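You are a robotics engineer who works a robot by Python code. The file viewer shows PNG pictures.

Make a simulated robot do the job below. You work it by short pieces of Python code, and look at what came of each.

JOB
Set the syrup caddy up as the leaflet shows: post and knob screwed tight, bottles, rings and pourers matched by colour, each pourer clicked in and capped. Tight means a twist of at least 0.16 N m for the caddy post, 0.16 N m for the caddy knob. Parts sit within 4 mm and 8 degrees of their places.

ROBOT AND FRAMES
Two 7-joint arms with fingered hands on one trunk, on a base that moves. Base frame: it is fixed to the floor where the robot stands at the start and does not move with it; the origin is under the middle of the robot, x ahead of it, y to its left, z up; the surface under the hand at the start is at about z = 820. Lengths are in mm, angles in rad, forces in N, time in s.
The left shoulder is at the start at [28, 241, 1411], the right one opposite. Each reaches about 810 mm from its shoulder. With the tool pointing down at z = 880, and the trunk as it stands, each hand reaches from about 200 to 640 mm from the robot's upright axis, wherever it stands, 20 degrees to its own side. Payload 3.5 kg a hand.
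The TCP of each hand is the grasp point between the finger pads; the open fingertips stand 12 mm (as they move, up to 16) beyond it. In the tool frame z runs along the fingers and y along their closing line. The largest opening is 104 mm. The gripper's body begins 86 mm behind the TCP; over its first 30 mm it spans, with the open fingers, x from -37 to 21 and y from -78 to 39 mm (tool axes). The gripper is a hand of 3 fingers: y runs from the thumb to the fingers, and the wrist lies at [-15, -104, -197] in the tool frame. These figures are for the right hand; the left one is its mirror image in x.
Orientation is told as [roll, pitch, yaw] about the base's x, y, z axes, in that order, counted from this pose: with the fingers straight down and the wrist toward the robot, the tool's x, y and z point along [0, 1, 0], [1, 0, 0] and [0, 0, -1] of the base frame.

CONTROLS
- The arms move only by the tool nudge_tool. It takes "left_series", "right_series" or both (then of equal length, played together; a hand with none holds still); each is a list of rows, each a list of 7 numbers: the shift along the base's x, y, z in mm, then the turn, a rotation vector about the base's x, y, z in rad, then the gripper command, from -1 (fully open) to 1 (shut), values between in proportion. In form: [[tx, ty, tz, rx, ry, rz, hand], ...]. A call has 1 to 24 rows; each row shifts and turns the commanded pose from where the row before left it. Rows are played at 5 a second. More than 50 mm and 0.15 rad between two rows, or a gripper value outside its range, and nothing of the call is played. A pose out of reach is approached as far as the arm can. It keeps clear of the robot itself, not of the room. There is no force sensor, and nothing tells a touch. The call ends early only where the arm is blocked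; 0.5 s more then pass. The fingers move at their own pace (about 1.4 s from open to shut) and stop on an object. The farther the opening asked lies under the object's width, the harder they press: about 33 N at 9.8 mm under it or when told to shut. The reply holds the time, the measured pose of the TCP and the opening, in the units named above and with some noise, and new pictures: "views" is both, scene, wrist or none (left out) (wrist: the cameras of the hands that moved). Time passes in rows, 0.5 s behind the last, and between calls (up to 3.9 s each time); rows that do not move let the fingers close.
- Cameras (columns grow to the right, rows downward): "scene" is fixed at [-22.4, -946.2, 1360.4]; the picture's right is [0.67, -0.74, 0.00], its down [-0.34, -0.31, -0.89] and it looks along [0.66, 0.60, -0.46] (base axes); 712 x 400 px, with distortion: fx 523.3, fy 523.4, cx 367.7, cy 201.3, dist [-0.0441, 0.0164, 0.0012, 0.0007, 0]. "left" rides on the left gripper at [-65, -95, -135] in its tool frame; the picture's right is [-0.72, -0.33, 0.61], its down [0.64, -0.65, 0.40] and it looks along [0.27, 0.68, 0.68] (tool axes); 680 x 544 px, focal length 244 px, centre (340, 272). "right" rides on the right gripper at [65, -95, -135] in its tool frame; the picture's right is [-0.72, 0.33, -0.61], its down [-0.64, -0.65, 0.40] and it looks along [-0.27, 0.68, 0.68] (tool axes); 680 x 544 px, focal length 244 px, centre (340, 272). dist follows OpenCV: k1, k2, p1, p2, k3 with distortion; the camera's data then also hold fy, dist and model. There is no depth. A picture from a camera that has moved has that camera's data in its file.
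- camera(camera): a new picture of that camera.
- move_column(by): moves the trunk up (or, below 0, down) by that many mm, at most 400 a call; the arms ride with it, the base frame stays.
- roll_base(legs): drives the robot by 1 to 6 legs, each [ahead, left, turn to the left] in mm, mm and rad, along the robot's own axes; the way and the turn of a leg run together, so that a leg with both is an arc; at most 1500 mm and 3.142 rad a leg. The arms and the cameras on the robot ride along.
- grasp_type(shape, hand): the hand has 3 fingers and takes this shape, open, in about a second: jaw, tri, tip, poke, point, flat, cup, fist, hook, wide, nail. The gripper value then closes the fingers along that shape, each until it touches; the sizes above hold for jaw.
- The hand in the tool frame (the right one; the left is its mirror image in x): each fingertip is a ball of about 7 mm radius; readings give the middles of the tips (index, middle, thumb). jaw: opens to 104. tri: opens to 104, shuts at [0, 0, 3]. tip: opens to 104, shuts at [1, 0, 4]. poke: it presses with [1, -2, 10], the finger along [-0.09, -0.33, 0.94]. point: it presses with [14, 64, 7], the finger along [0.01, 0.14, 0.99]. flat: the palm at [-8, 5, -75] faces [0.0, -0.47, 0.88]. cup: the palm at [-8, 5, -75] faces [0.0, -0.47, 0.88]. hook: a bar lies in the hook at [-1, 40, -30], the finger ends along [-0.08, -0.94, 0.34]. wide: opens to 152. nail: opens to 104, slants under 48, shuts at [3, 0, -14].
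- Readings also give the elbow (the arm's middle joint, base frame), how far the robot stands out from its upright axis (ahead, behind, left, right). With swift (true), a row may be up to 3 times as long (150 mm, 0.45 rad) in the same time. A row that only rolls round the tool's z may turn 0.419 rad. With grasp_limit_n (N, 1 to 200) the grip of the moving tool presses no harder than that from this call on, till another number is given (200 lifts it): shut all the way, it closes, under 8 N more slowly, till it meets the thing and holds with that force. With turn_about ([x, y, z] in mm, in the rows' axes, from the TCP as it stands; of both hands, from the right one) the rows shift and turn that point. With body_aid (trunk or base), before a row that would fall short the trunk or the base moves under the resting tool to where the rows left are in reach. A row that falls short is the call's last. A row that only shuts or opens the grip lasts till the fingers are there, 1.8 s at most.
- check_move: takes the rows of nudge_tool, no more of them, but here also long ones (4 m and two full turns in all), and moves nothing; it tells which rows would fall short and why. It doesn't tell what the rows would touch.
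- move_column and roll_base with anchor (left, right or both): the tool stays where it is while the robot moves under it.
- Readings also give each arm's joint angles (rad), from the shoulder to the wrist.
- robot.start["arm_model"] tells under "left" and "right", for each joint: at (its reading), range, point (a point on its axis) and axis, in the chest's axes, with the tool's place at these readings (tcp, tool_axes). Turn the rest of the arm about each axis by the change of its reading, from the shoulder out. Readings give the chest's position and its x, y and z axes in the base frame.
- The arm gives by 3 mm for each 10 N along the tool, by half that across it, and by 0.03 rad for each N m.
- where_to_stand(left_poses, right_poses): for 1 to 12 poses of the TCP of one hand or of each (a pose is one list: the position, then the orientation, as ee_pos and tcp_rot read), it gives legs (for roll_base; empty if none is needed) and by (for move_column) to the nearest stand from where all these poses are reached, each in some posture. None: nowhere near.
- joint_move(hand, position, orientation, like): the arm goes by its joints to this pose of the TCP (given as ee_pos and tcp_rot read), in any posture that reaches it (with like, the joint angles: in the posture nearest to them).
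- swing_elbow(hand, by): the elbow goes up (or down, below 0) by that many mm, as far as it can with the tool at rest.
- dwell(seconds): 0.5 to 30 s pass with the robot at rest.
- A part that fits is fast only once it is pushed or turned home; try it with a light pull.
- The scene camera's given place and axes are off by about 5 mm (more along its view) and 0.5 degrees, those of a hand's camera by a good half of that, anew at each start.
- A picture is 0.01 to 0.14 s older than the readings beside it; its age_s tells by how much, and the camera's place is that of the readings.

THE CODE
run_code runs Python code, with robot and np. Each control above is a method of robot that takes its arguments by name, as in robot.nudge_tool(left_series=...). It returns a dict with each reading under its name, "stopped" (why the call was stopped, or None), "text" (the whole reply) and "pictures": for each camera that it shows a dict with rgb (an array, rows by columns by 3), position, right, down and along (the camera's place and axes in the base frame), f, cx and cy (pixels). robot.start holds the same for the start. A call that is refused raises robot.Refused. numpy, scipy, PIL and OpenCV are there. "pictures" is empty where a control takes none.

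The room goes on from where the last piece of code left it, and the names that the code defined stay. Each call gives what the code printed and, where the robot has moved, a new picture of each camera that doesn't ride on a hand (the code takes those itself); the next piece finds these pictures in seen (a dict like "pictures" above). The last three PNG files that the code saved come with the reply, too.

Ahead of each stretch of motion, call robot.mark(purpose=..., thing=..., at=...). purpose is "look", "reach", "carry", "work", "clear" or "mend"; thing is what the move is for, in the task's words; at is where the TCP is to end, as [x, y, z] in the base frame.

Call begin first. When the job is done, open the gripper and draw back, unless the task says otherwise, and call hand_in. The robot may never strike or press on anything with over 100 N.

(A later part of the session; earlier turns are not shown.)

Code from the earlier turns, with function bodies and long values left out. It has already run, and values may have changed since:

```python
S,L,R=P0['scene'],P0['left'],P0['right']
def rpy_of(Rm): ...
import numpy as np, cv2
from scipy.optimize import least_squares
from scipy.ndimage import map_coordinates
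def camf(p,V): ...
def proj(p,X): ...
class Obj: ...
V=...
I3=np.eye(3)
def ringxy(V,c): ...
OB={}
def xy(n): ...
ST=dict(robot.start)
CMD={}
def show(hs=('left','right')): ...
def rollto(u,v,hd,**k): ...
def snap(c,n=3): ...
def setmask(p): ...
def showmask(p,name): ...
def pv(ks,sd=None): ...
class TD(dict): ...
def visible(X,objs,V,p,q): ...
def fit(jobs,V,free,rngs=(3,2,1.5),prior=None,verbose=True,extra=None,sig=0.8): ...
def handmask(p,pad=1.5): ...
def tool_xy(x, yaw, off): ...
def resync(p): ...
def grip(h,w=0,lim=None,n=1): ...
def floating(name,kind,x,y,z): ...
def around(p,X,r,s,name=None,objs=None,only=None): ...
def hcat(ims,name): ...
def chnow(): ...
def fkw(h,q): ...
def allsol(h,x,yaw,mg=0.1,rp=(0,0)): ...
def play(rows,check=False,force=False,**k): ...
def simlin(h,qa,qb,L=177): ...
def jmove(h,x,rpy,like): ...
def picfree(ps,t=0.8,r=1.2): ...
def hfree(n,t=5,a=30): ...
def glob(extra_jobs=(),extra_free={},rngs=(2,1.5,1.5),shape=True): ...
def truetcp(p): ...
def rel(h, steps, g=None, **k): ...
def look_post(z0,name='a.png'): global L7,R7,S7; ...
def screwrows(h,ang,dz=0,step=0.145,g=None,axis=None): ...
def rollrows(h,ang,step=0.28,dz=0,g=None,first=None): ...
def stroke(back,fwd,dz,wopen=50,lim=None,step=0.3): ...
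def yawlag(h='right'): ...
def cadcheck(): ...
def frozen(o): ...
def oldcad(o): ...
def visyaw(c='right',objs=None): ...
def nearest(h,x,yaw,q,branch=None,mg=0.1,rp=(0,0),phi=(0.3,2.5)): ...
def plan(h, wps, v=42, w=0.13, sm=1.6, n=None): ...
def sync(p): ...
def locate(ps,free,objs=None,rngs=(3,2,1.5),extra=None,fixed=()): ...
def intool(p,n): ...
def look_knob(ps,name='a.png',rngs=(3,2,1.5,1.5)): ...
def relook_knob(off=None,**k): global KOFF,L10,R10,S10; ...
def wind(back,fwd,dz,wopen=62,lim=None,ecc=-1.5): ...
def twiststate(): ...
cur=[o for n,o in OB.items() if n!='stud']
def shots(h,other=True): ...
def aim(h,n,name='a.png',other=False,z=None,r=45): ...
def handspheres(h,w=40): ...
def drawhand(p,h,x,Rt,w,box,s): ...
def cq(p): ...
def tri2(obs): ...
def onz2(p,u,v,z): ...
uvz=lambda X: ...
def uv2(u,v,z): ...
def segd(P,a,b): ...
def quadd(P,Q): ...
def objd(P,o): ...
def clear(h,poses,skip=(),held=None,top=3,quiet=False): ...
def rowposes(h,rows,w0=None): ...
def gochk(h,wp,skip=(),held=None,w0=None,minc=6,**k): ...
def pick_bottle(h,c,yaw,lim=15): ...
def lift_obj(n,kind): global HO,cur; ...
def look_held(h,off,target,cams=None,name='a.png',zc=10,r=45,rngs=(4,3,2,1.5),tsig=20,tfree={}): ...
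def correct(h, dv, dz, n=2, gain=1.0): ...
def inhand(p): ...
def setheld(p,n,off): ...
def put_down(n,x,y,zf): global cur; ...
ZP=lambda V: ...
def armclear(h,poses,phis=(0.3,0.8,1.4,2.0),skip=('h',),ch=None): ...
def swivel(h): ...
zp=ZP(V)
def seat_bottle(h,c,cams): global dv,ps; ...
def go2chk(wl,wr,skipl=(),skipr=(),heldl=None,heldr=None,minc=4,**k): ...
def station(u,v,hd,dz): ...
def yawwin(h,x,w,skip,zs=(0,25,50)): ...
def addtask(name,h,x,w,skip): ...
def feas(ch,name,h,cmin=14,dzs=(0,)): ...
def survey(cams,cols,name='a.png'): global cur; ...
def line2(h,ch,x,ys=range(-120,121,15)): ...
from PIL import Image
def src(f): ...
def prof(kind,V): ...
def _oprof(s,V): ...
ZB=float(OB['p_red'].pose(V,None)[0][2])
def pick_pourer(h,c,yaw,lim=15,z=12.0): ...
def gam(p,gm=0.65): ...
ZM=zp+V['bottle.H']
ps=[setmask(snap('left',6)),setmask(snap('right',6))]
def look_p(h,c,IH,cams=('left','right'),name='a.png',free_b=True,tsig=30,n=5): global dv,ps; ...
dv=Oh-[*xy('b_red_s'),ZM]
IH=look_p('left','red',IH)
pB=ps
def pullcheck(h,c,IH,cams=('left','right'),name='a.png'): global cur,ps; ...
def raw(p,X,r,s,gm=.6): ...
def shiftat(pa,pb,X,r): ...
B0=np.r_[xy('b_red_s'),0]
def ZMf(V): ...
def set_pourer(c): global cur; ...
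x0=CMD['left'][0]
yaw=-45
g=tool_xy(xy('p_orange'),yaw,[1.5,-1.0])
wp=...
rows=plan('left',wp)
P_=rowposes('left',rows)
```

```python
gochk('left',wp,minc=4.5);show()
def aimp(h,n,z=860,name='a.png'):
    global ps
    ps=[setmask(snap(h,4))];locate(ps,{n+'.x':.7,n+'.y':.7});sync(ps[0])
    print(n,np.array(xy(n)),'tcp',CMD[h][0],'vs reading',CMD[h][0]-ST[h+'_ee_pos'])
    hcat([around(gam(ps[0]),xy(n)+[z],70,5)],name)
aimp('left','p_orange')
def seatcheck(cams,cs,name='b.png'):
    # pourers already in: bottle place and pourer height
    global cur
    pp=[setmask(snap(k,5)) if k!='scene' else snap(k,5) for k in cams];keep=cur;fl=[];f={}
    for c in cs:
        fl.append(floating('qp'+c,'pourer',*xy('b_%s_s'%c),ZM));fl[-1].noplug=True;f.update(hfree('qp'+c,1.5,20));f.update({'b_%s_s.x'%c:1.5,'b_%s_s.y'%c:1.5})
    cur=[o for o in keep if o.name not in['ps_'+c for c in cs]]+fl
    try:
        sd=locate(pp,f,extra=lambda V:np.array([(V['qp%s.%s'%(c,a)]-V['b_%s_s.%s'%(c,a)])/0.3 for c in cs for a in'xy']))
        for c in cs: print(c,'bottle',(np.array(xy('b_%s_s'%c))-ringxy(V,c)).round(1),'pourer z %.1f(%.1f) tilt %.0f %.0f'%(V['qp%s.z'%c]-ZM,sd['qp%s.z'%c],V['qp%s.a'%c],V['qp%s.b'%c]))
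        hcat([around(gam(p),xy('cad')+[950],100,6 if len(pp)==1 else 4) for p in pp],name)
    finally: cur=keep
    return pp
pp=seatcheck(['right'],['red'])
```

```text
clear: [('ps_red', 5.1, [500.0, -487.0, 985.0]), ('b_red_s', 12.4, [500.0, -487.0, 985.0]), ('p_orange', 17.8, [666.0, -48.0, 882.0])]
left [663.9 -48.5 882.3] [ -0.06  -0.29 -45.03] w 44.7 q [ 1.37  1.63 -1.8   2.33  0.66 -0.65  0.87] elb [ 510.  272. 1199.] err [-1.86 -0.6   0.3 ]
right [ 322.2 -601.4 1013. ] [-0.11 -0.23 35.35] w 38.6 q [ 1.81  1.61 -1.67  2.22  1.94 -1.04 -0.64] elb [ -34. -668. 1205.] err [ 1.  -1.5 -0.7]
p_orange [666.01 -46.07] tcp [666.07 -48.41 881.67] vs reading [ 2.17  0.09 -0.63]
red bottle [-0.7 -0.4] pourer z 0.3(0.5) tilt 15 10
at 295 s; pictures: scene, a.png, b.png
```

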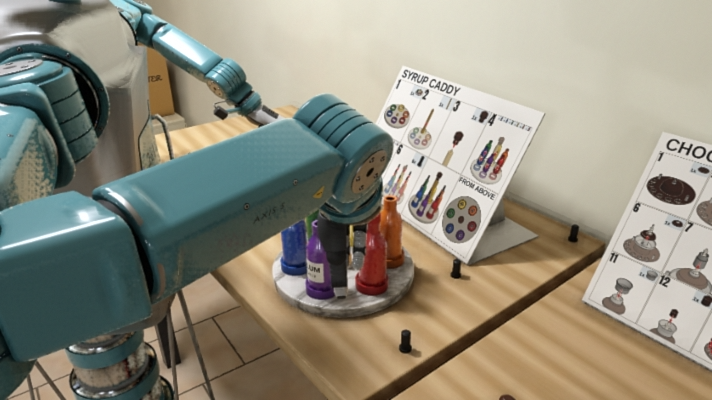

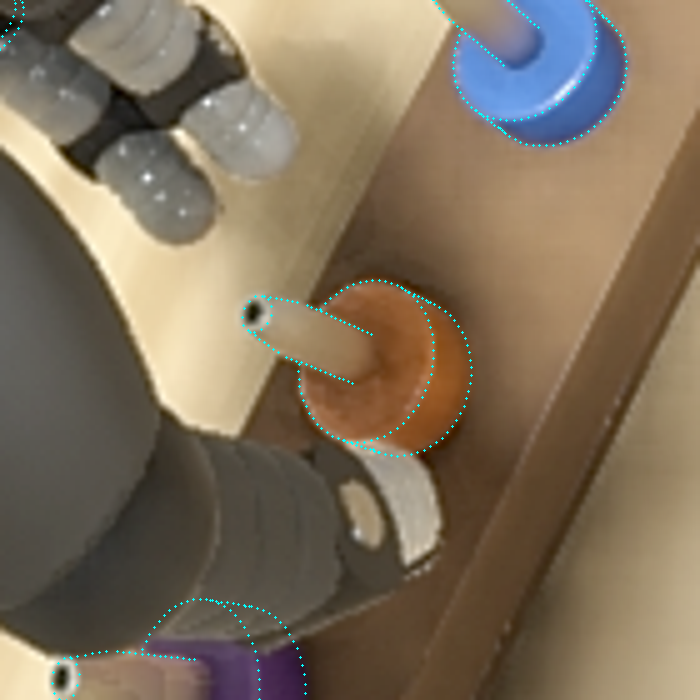

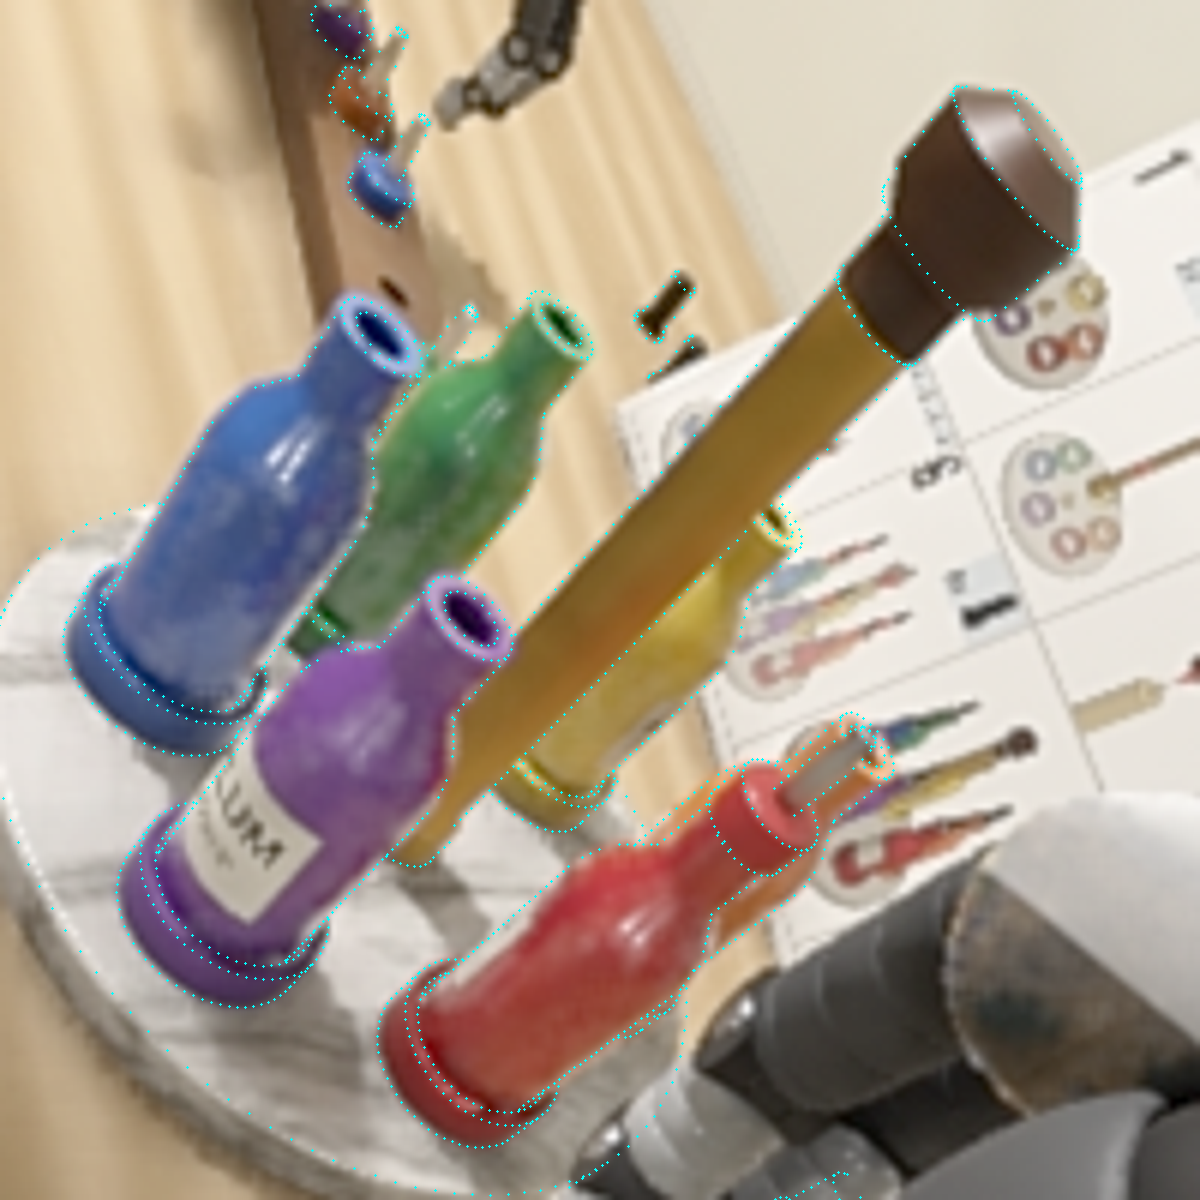

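```python
mk=np.zeros((400,712),np.uint8);cv2.fillPoly(mk,[np.int32([(0,0),(160,0),(160,158),(290,115),(330,90),(394,133),(384,190),(383,215),(372,224),(368,275),(350,298),(330,298),(318,215),(200,277),(205,400),(0,400)])],1);S['mask']=mk
def grab_pourer(h,c,yaw):
    global ps,IH
    pick_pourer(h,c,yaw,15,11.2);show();n='p_'+c
    ps=[setmask(snap(h,3))];locate(ps,{n+'.x':1.,n+'.y':1.});x_,Rt_=truetcp(ps[0]);IH=(Rt_.T@(np.r_[xy(n),ZB]-x_),np.array([-0.02,0.03,-1]));print('in tool',IH[0],x_-CMD[h][0])
    hcat([around(gam(ps[0]),xy(n)+[860],50,6)],'a.png');sync(ps[0])
    lift_obj(n,'pourer');HO.noplug=False
def carry_plan(h,c,yaw,mid,gap=6):
    x0=CMD[h][0];y0=np.rad2deg(rpy_of(CMD[h][1])[2]);g=tool_xy(xy('b_%s_s'%c),yaw,IH[0][:2]+[0.6,-0.3]);zh=ZM+13+gap+IH[0][2]
    wp=[([x0[0],x0[1],x0[2]+8],None,None,9),([x0[0],x0[1],x0[2]+52],None,None,24)]+mid+[([*g,zh+12],yaw,None,30),([*g,zh],yaw,None,12)]
    rows=plan(h,wp);P_=rowposes(h,rows,20);print(len(rows),'rows; first',np.round(np.cumsum(np.array(rows)[:5,:3],0),1).tolist())
    clear(h,P_[5:],skip=('h','b_%s_s'%c),held=('pourer',IH[0][2]),top=6);print(play({h:rows},True));print(armclear(h,P_[::2]));return rows
grab_pourer('left','orange',-45)
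rows=carry_plan('left','orange',-105,[([655,-200,1000],-70,None),([615,-400,1024],-100,None)])
```

```text
clear: [('p_blue', 20.3, [666.0, -48.0, 857.0]), ('table', 25.6, [666.0, -48.0, 857.0]), ('p_purple', 29.5, [666.0, -48.0, 857.0])]
16.2 [[-6.0, 13.0, 3.3], [10.5, 15.5, 4.7], [-0.4, -18.5, 2.3]]
left [663.5 -48.4 856.4] [ -0.11  -0.17 -45.03] w 16.2 q [ 1.32  1.59 -1.84  2.29  0.53 -0.61  0.97] elb [ 520.  266. 1191.] err [-2.15 -0.56 -0.56]
right [ 322.2 -601.4 1012.9] [ 0.   -0.23 35.35] w 38.6 q [ 1.81  1.61 -1.67  2.22  1.94 -1.04 -0.64] elb [ -34. -668. 1205.] err [ 1.  -1.5 -0.8]
in tool [ 2.7  -2.26 11.41] [-0.02 -0.6   0.24]
17 rows; first [[0.0, 0.0, 2.9], [0.0, 0.0, 16.3], [-0.1, -0.9, 38.8], [-1.2, -17.5, 61.4], [-3.6, -51.5, 82.9]]
clear: [('board', 19.6, [666.0, -49.0, 896.0]), ('p_blue', 20.9, [663.0, -83.0, 929.0]), ('b_yellow_s', 27.7, [615.0, -387.0, 1021.0]), ('knob', 36.8, [573.0, -457.0, 997.0]), ('p_purple', 41.5, [666.0, -49.0, 896.0]), ('table', 44.7, [666.0, -49.0, 896.0])]
every row is in reach
left fingertips at the last pose, as now bent (base frame): [[562.0, -469.0, 992.0], [578.0, -475.0, 992.0], [576.0, -440.0, 993.0]]
{0.3: ('knob', 75), 0.8: ('knob', 91), 1.4: ('knob', 94), 2.0: ('knob', 94)}
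at 297 s; pictures: scene, a.png
```

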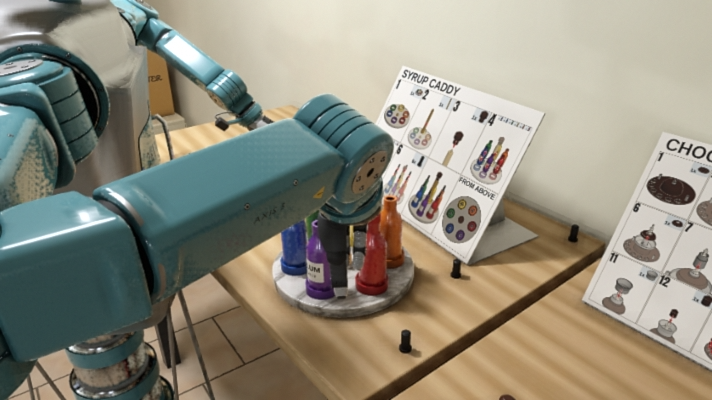

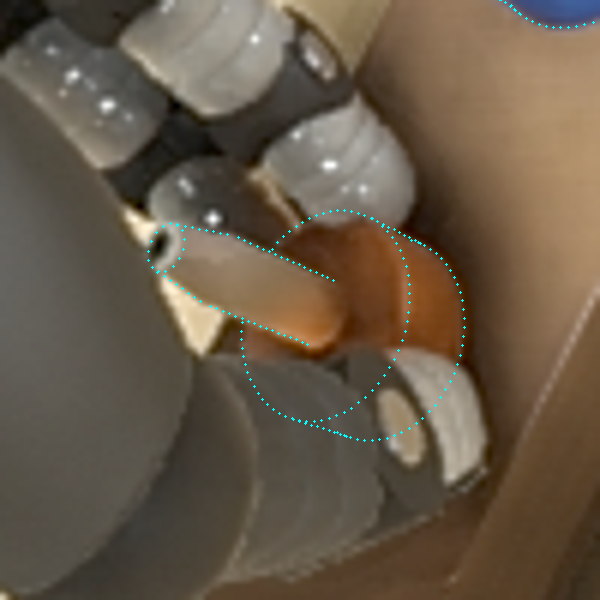

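```python
def mk_(purpose,thing,at): robot.mark(purpose=purpose,thing=thing,at=[float(a) for a in at])
mk_('carry','orange pourer',[*xy('b_orange_s'),978])
play({'left':rows});show();print(ST['left_fingertips'])
IH=look_p('left','orange',(IH[0]+[0.8,-0.2,0.2],IH[1]),cams=('left','scene','right'))
```

```text
left [ 571.2 -458.1  996.5] [   0.      0.   -105.02] w 14.9 q [ 1.67  0.3  -1.59  1.52  1.6  -0.9  -0.1 ] elb [ 635.  -84. 1203.] err [-2.   -0.66 -0.43]
right [ 322.3 -601.4 1012.9] [ 0.   -0.23 35.35] w 38.6 q [ 1.8   1.61 -1.68  2.22  1.94 -1.03 -0.65] elb [ -33. -666. 1211.] err [ 1.1 -1.5 -0.8]
[[-7.3, 10.4, 3.5], [11.0, 13.8, 4.3], [-1.3, -17.2, 3.0]]
origin [-0.6  -1.59 18.11] tip [-0.27 -1.17  5.04] tilt 32 -25 sd [0.24 0.29 0.32] in hand [ 3.46 -2.55 11.25] [-0.02  0.04 -1.  ] bottle [-1.1  -0.09] tcp-cmd [-1.85 -1.58 -1.04]
at 301 s; pictures: scene, a.png
```

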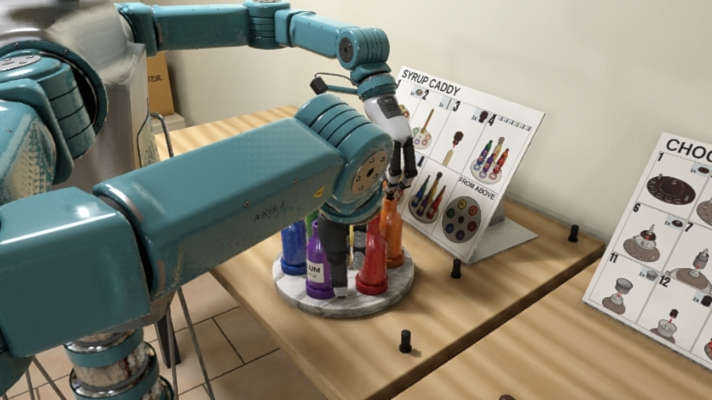

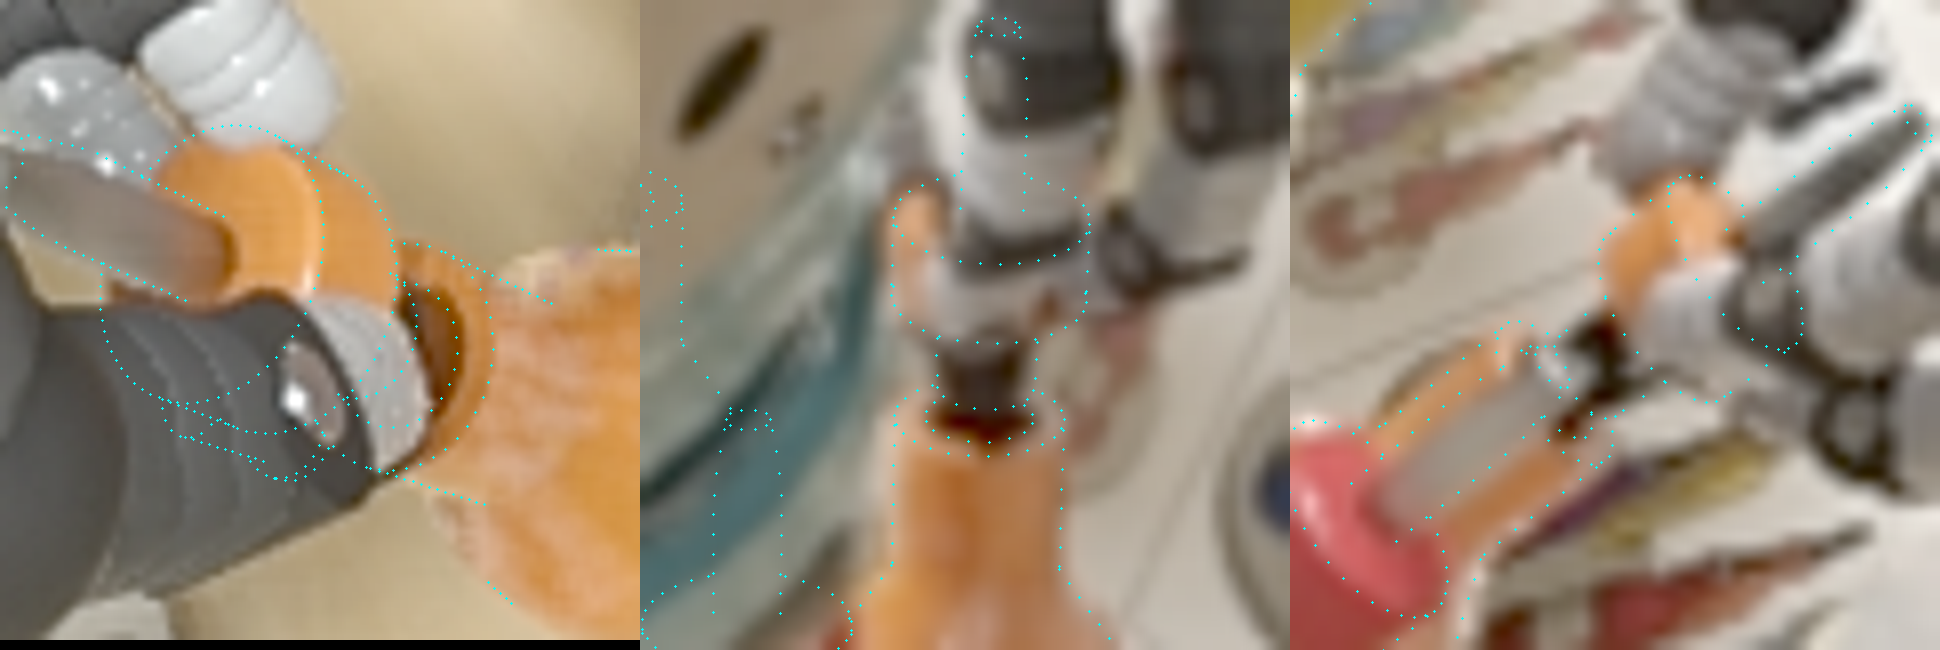

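```python
def zlag(h): return ST[h+'_ee_pos'][2]-CMD[h][0][2]
def enter_press(h,c,cams,over=7.0):
    global IH,pB
    l0=zlag(h);gap=dv[2];dn=gap-8.5
    rel(h,correct(h,dv,-0.3*dn,2,0.75)+[(0,0,-0.7*dn/3)]*3);l1=zlag(h)
    ih0=IH;IH=look_p(h,c,IH,cams,name='a.png')
    print('entry lag %.1f'%(l1-l0))
    if dv[2]>10 or abs(IH[0][2]-ih0[0][2])>1.3 or np.abs(IH[1]-ih0[1]).max()>0.06 or l1-l0>2.2: print('NOT ENTERED CLEANLY');return False
    mk_('work',c+' pourer',[*xy('b_%s_s'%c),978]);tot=dv[2]+over+1.2
    rel(h,[(0,0,-tot*f) for f in(.18,.2,.18,.16,.15,.13)]);print('press lag %.1f'%(zlag(h)-l1),ST[h+'_fingertips'])
    IH=look_p(h,c,(IH[0]-[0,0,1.3],IH[1]),cams,name='b.png');pB=ps;return zlag(h)-l1
lag=enter_press('left','orange',('left','scene','right'));show()
```

```text
origin [1.01 0.66 8.67] tip [ 1.08  0.8  -4.41] tilt 11 -5 sd [0.26 0.34 0.34] in hand [ 3.63 -2.49 11.44] [-0.02  0.04 -1.  ] bottle [-1.58  0.14] tcp-cmd [-1.41 -0.65 -0.68]
entry lag 0.4
press lag 6.1 [[-5.1, 11.0, 4.7], [11.2, 13.5, 3.0], [-1.3, -17.2, 3.0]]
origin [ 0.5  -0.28 -0.53] tip [  0.61  -0.43 -13.61] tilt -11 -8 sd [0.32 0.41 0.37] in hand [ 3.84 -2.93 10.1 ] [-0.03  0.03 -1.  ] bottle [-1.22  0.06] tcp-cmd [-1.92 -2.01  5.68]
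left [ 571.9 -457.2  976.6] [  -0.8    -1.95 -105.02] w 14.9 q [ 1.61  0.32 -1.59  1.52  1.58 -0.85 -0.12] elb [ 638.  -76. 1186.] err [-2.11 -1.62  6.04]
right [ 321.7 -601.1 1013.1] [-0.11 -0.23 35.35] w 38.6 q [ 1.8   1.61 -1.68  2.22  1.94 -1.03 -0.65] elb [ -33. -666. 1211.] err [ 0.5 -1.2 -0.6]
at 304 s; pictures: scene, a.png, b.png
```

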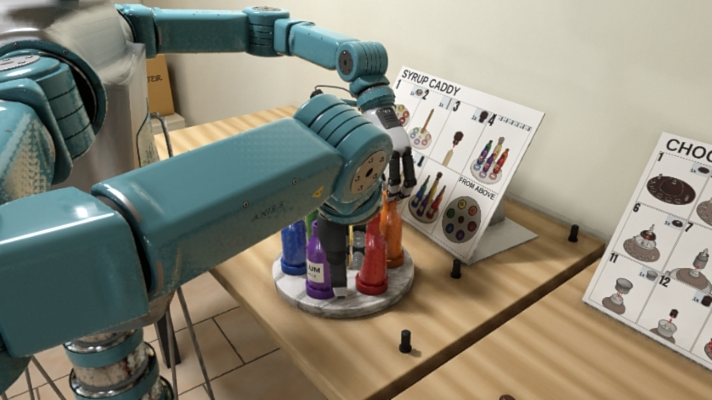

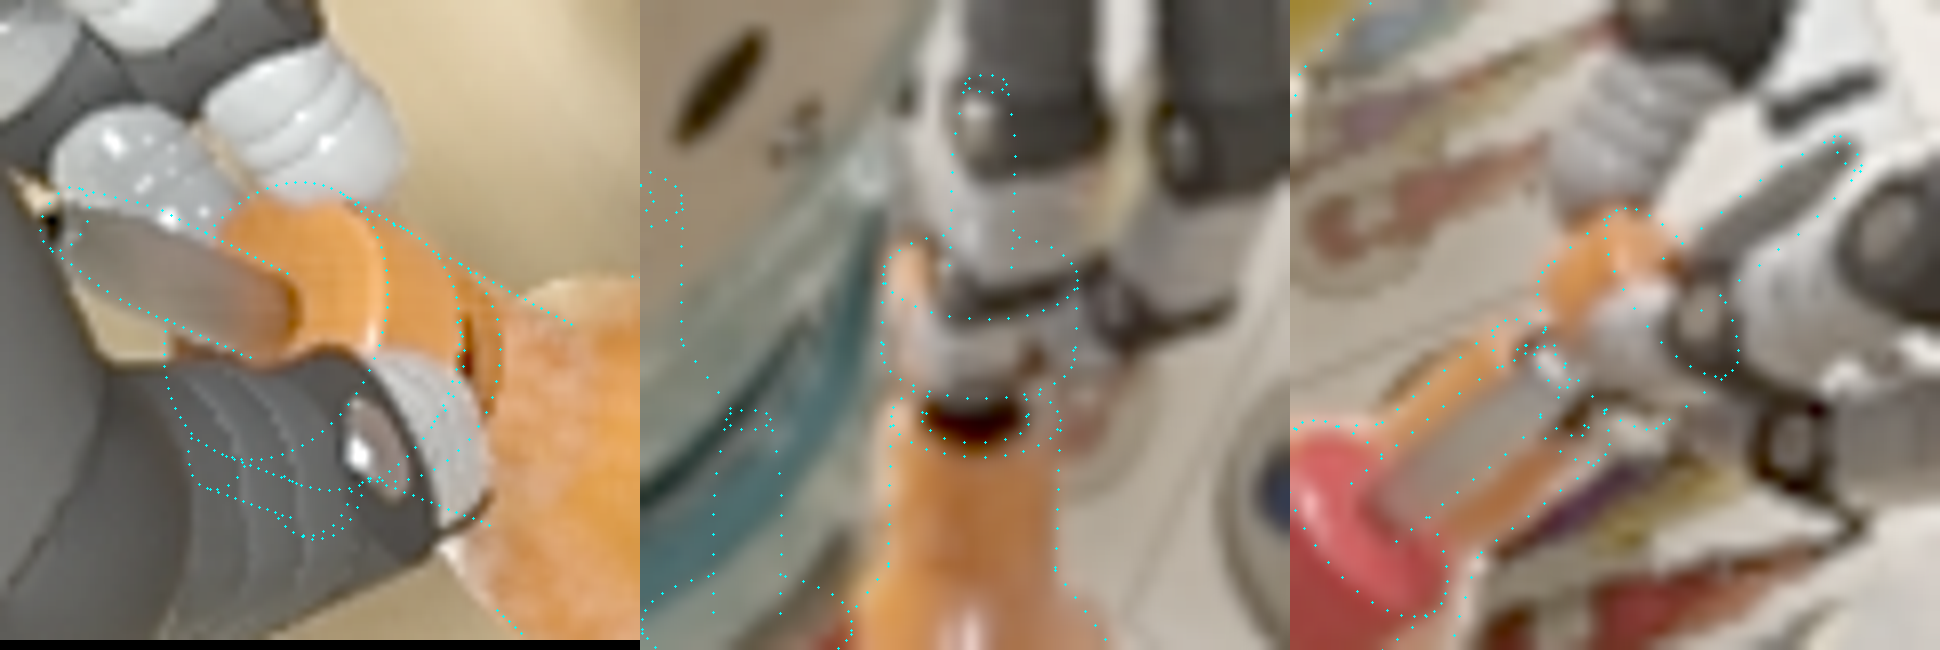

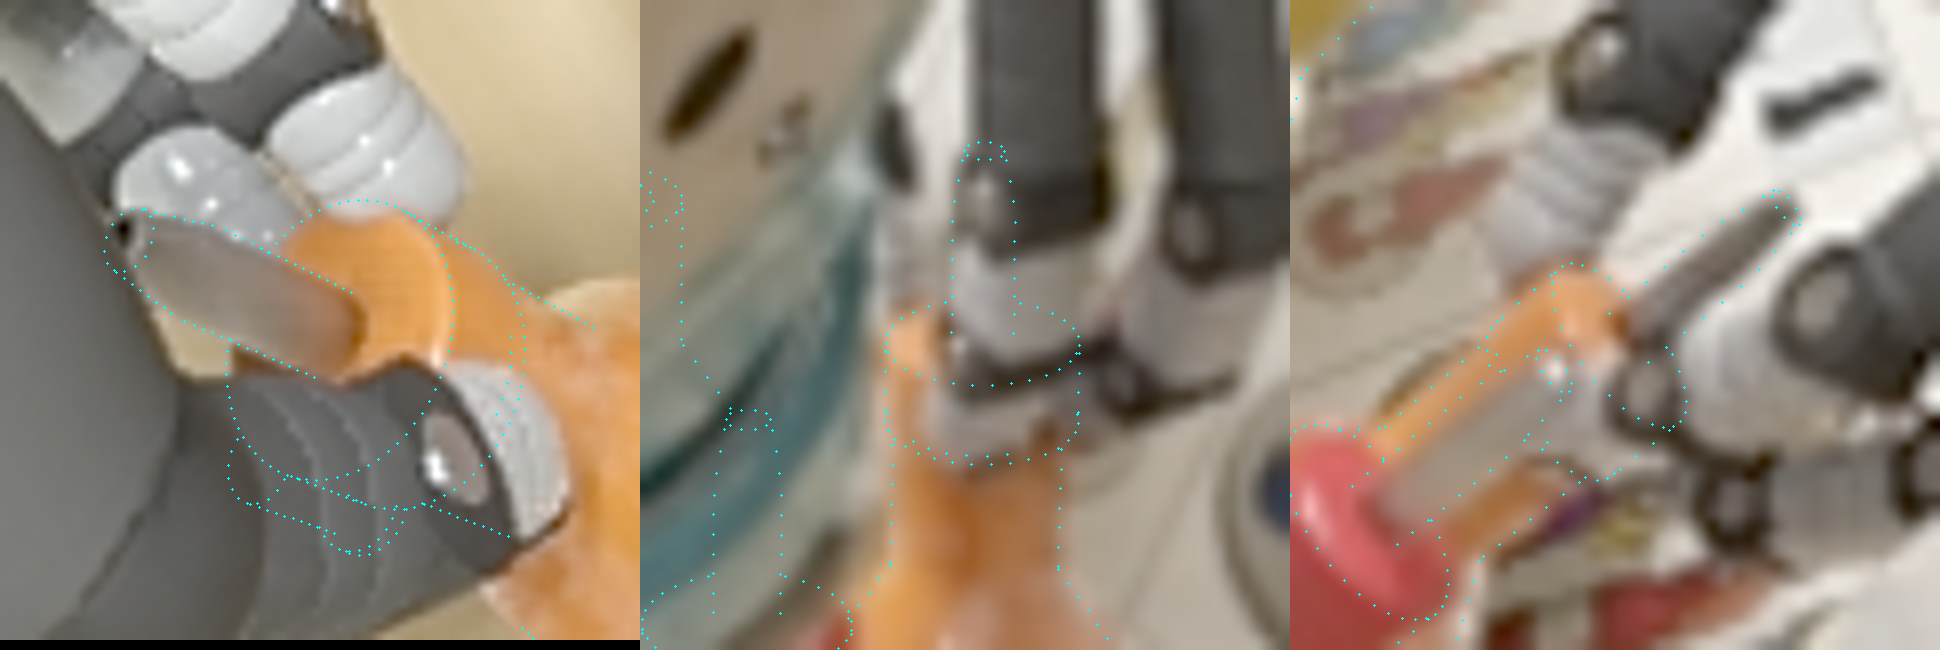

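```python
def pull(h,c,cams,lag):
    up=lag+5.0
    rel(h,[(0,0,up*f) for f in(.3,.3,.22,.18)])
    pullcheck(h,c,(IH[0]+[0,0,1],IH[1]),cams)
    B0=np.r_[xy('b_%s_s'%c),0]
    for i in range(len(cams)):
        q=camf(pB[i],V);o=''
        for nm,z,r in(('pourer',ZM+8,12 if i==0 else 6),('shoulder',zp+92,24 if i==0 else 12),('ring',zp+8,24 if i==0 else 12)):
            X=B0+[0,0,z];e=proj(q,X+[0,0,1])[0]-proj(q,X)[0];s=shiftat(pB[i],ps[i],X,r);o+='  %s %.1f'%(nm,s@e/(e@e))
        print(pB[i]['cam'],o)
pull('left','orange',('left','scene','right'),lag);show()
```

```text
pourer up 1.2(0.4) bottle up 3.5(0.6) bottle xy [-0.89  1.23] tilt 4 6 in hand [ 4.53 -2.63 11.5 ]
left   pourer -0.6  shoulder 0.9  ring 0.6
scene   pourer 3.5  shoulder -0.2  ring -0.1
right   pourer 3.5  shoulder 0.1  ring -0.1
left [ 572.4 -454.7  979.6] [  -0.92   -1.49 -105.14] w 14.7 q [ 1.61  0.32 -1.59  1.53  1.59 -0.86 -0.12] elb [ 639.  -74. 1186.] err [-1.61  0.88 -2.03]
right [ 322.3 -601.4 1013.1] [ 0.   -0.23 35.35] w 38.6 q [ 1.8   1.61 -1.68  2.22  1.94 -1.03 -0.65] elb [ -33. -666. 1211.] err [ 1.1 -1.5 -0.6]
at 305 s; pictures: scene, a.png
```

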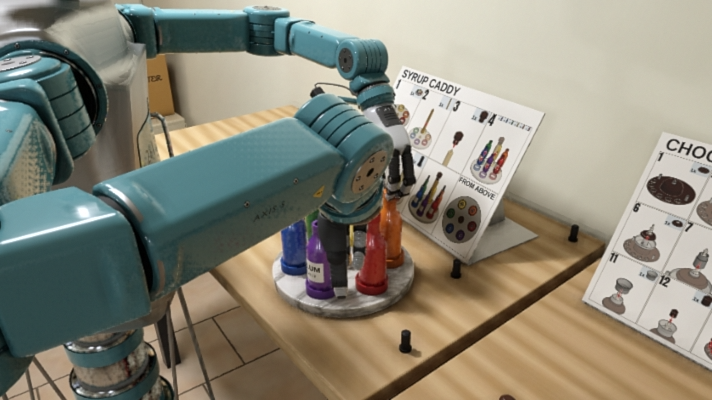

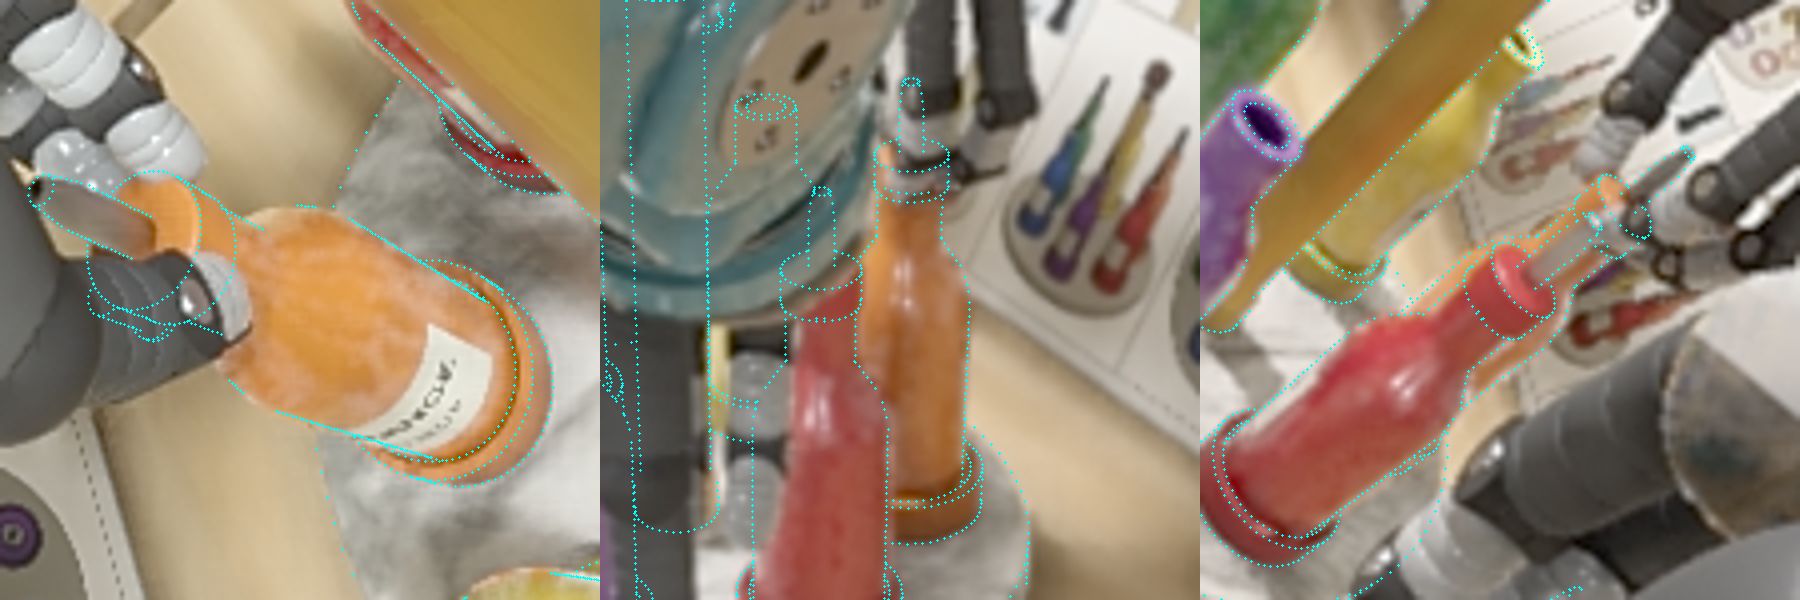

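```python
B0=np.r_[xy('b_orange_s'),0]
def pair(pa,pb,X,r,s):
    u,v=proj(camf(pa,V),X)[0];u,v=int(round(u)),int(round(v));o=[]
    A,B=[p['rgb'][v-r:v+r,u-r:u+r].astype(float) for p in(pa,pb)];B=B*A.mean()/B.mean()
    for a in(A,B,128+2.5*(B-A)): o.append(cv2.resize(np.clip(a,0,255).astype(np.uint8),None,fx=s,fy=s,interpolation=cv2.INTER_CUBIC))
    return np.hstack(o)
Image.fromarray(pair(pB[1],ps[1],B0+[0,0,ZM-40],42,7)).save('a.png')
Image.fromarray(pair(pB[0],ps[0],B0+[0,0,ZM-50],75,4)).save('b.png')
Image.fromarray(pair(pB[2],ps[2],B0+[0,0,ZM-10],30,10)).save('c.png')
```

```text
at 305 s; pictures: a.png, b.png, c.png
```

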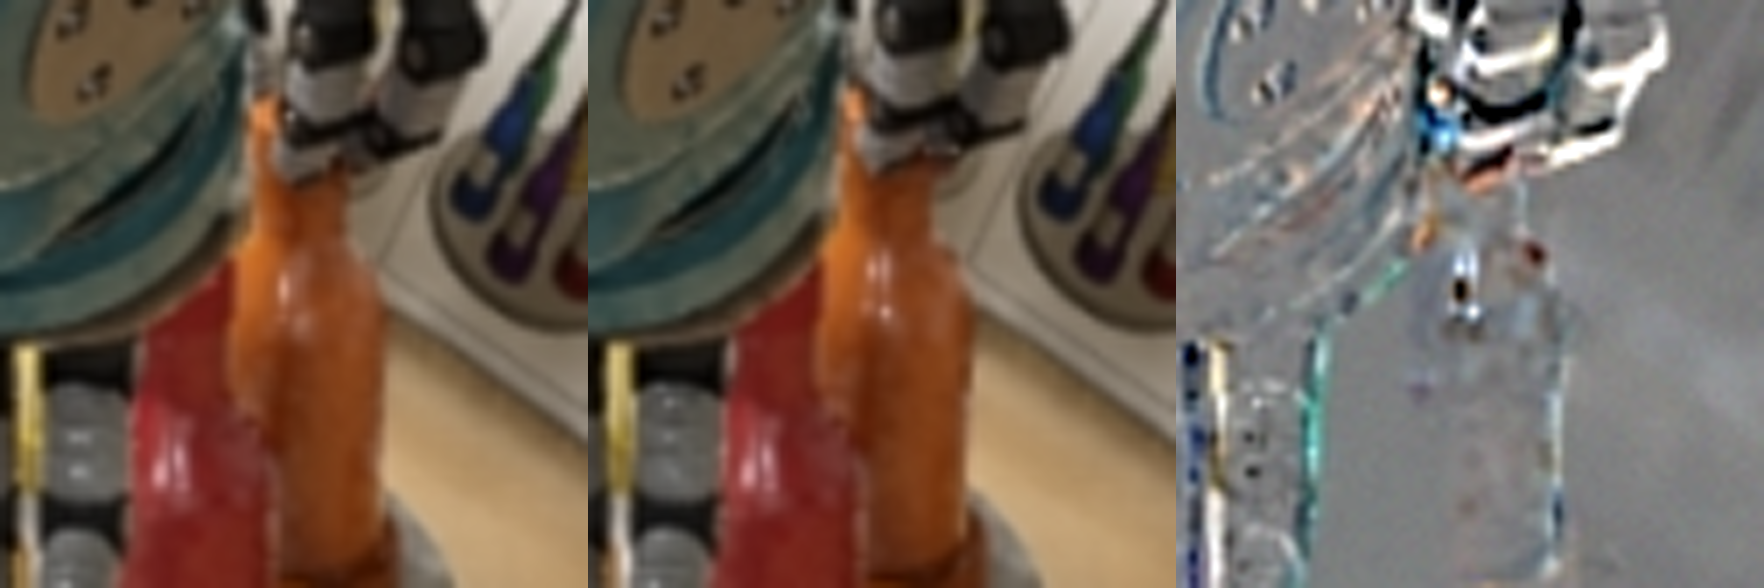

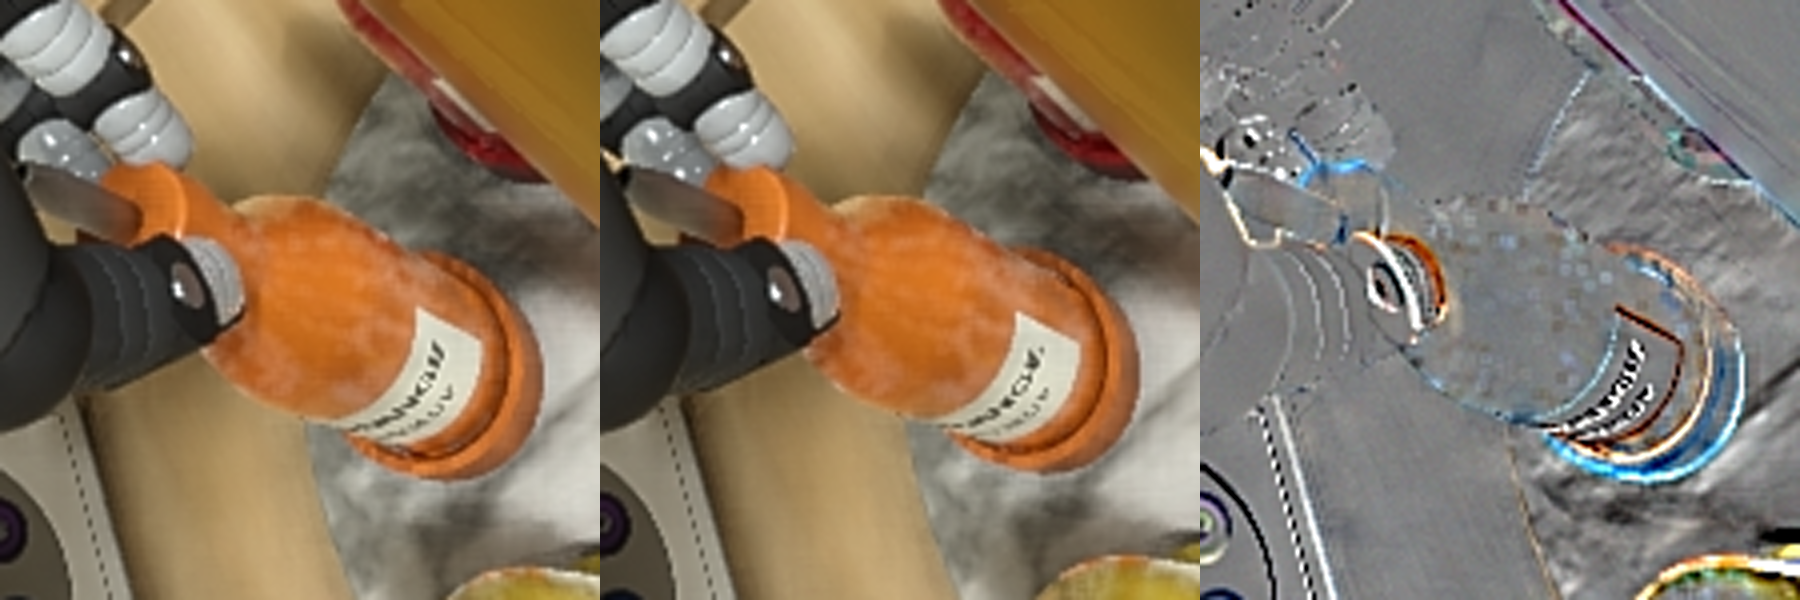

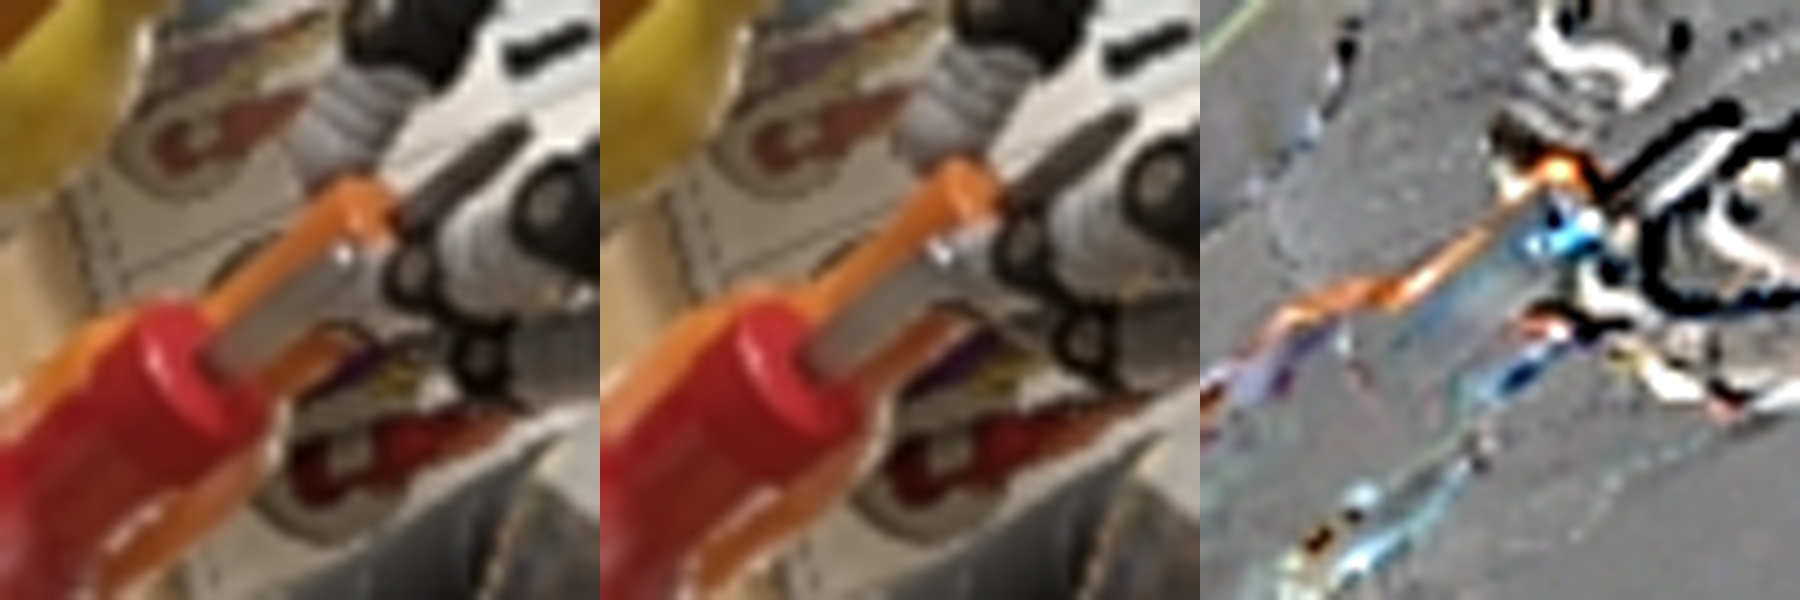

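```python
rel('left',[(0,0,1.7),(0,0,1.7)]);show()
pullcheck('left','orange',(IH[0]+[0,0,1.3],IH[1]),('left','scene','right'),name='c.png')
Image.fromarray(pair(pB[1],ps[1],B0+[0,0,ZM-40],42,7)).save('a.png')
Image.fromarray(pair(pB[0],ps[0],B0+[0,0,ZM-50],75,4)).save('b.png')
```

```text
left [ 573.2 -454.7  985. ] [  -0.92   -1.49 -105.14] w 14.7 q [ 1.62  0.32 -1.58  1.53  1.59 -0.87 -0.12] elb [ 639.  -76. 1188.] err [-0.81  0.88 -0.03]
right [ 322.2 -601.5 1013. ] [ 0.   -0.23 35.35] w 38.6 q [ 1.8   1.61 -1.68  2.22  1.94 -1.03 -0.65] elb [ -33. -666. 1211.] err [ 1.  -1.6 -0.7]
pourer up 5.2(0.4) bottle up 7.1(0.5) bottle xy [-0.74  1.55] tilt 9 6 in hand [ 4.54 -2.76 11.45]
at 306 s; pictures: scene, c.png, a.png, b.png
```

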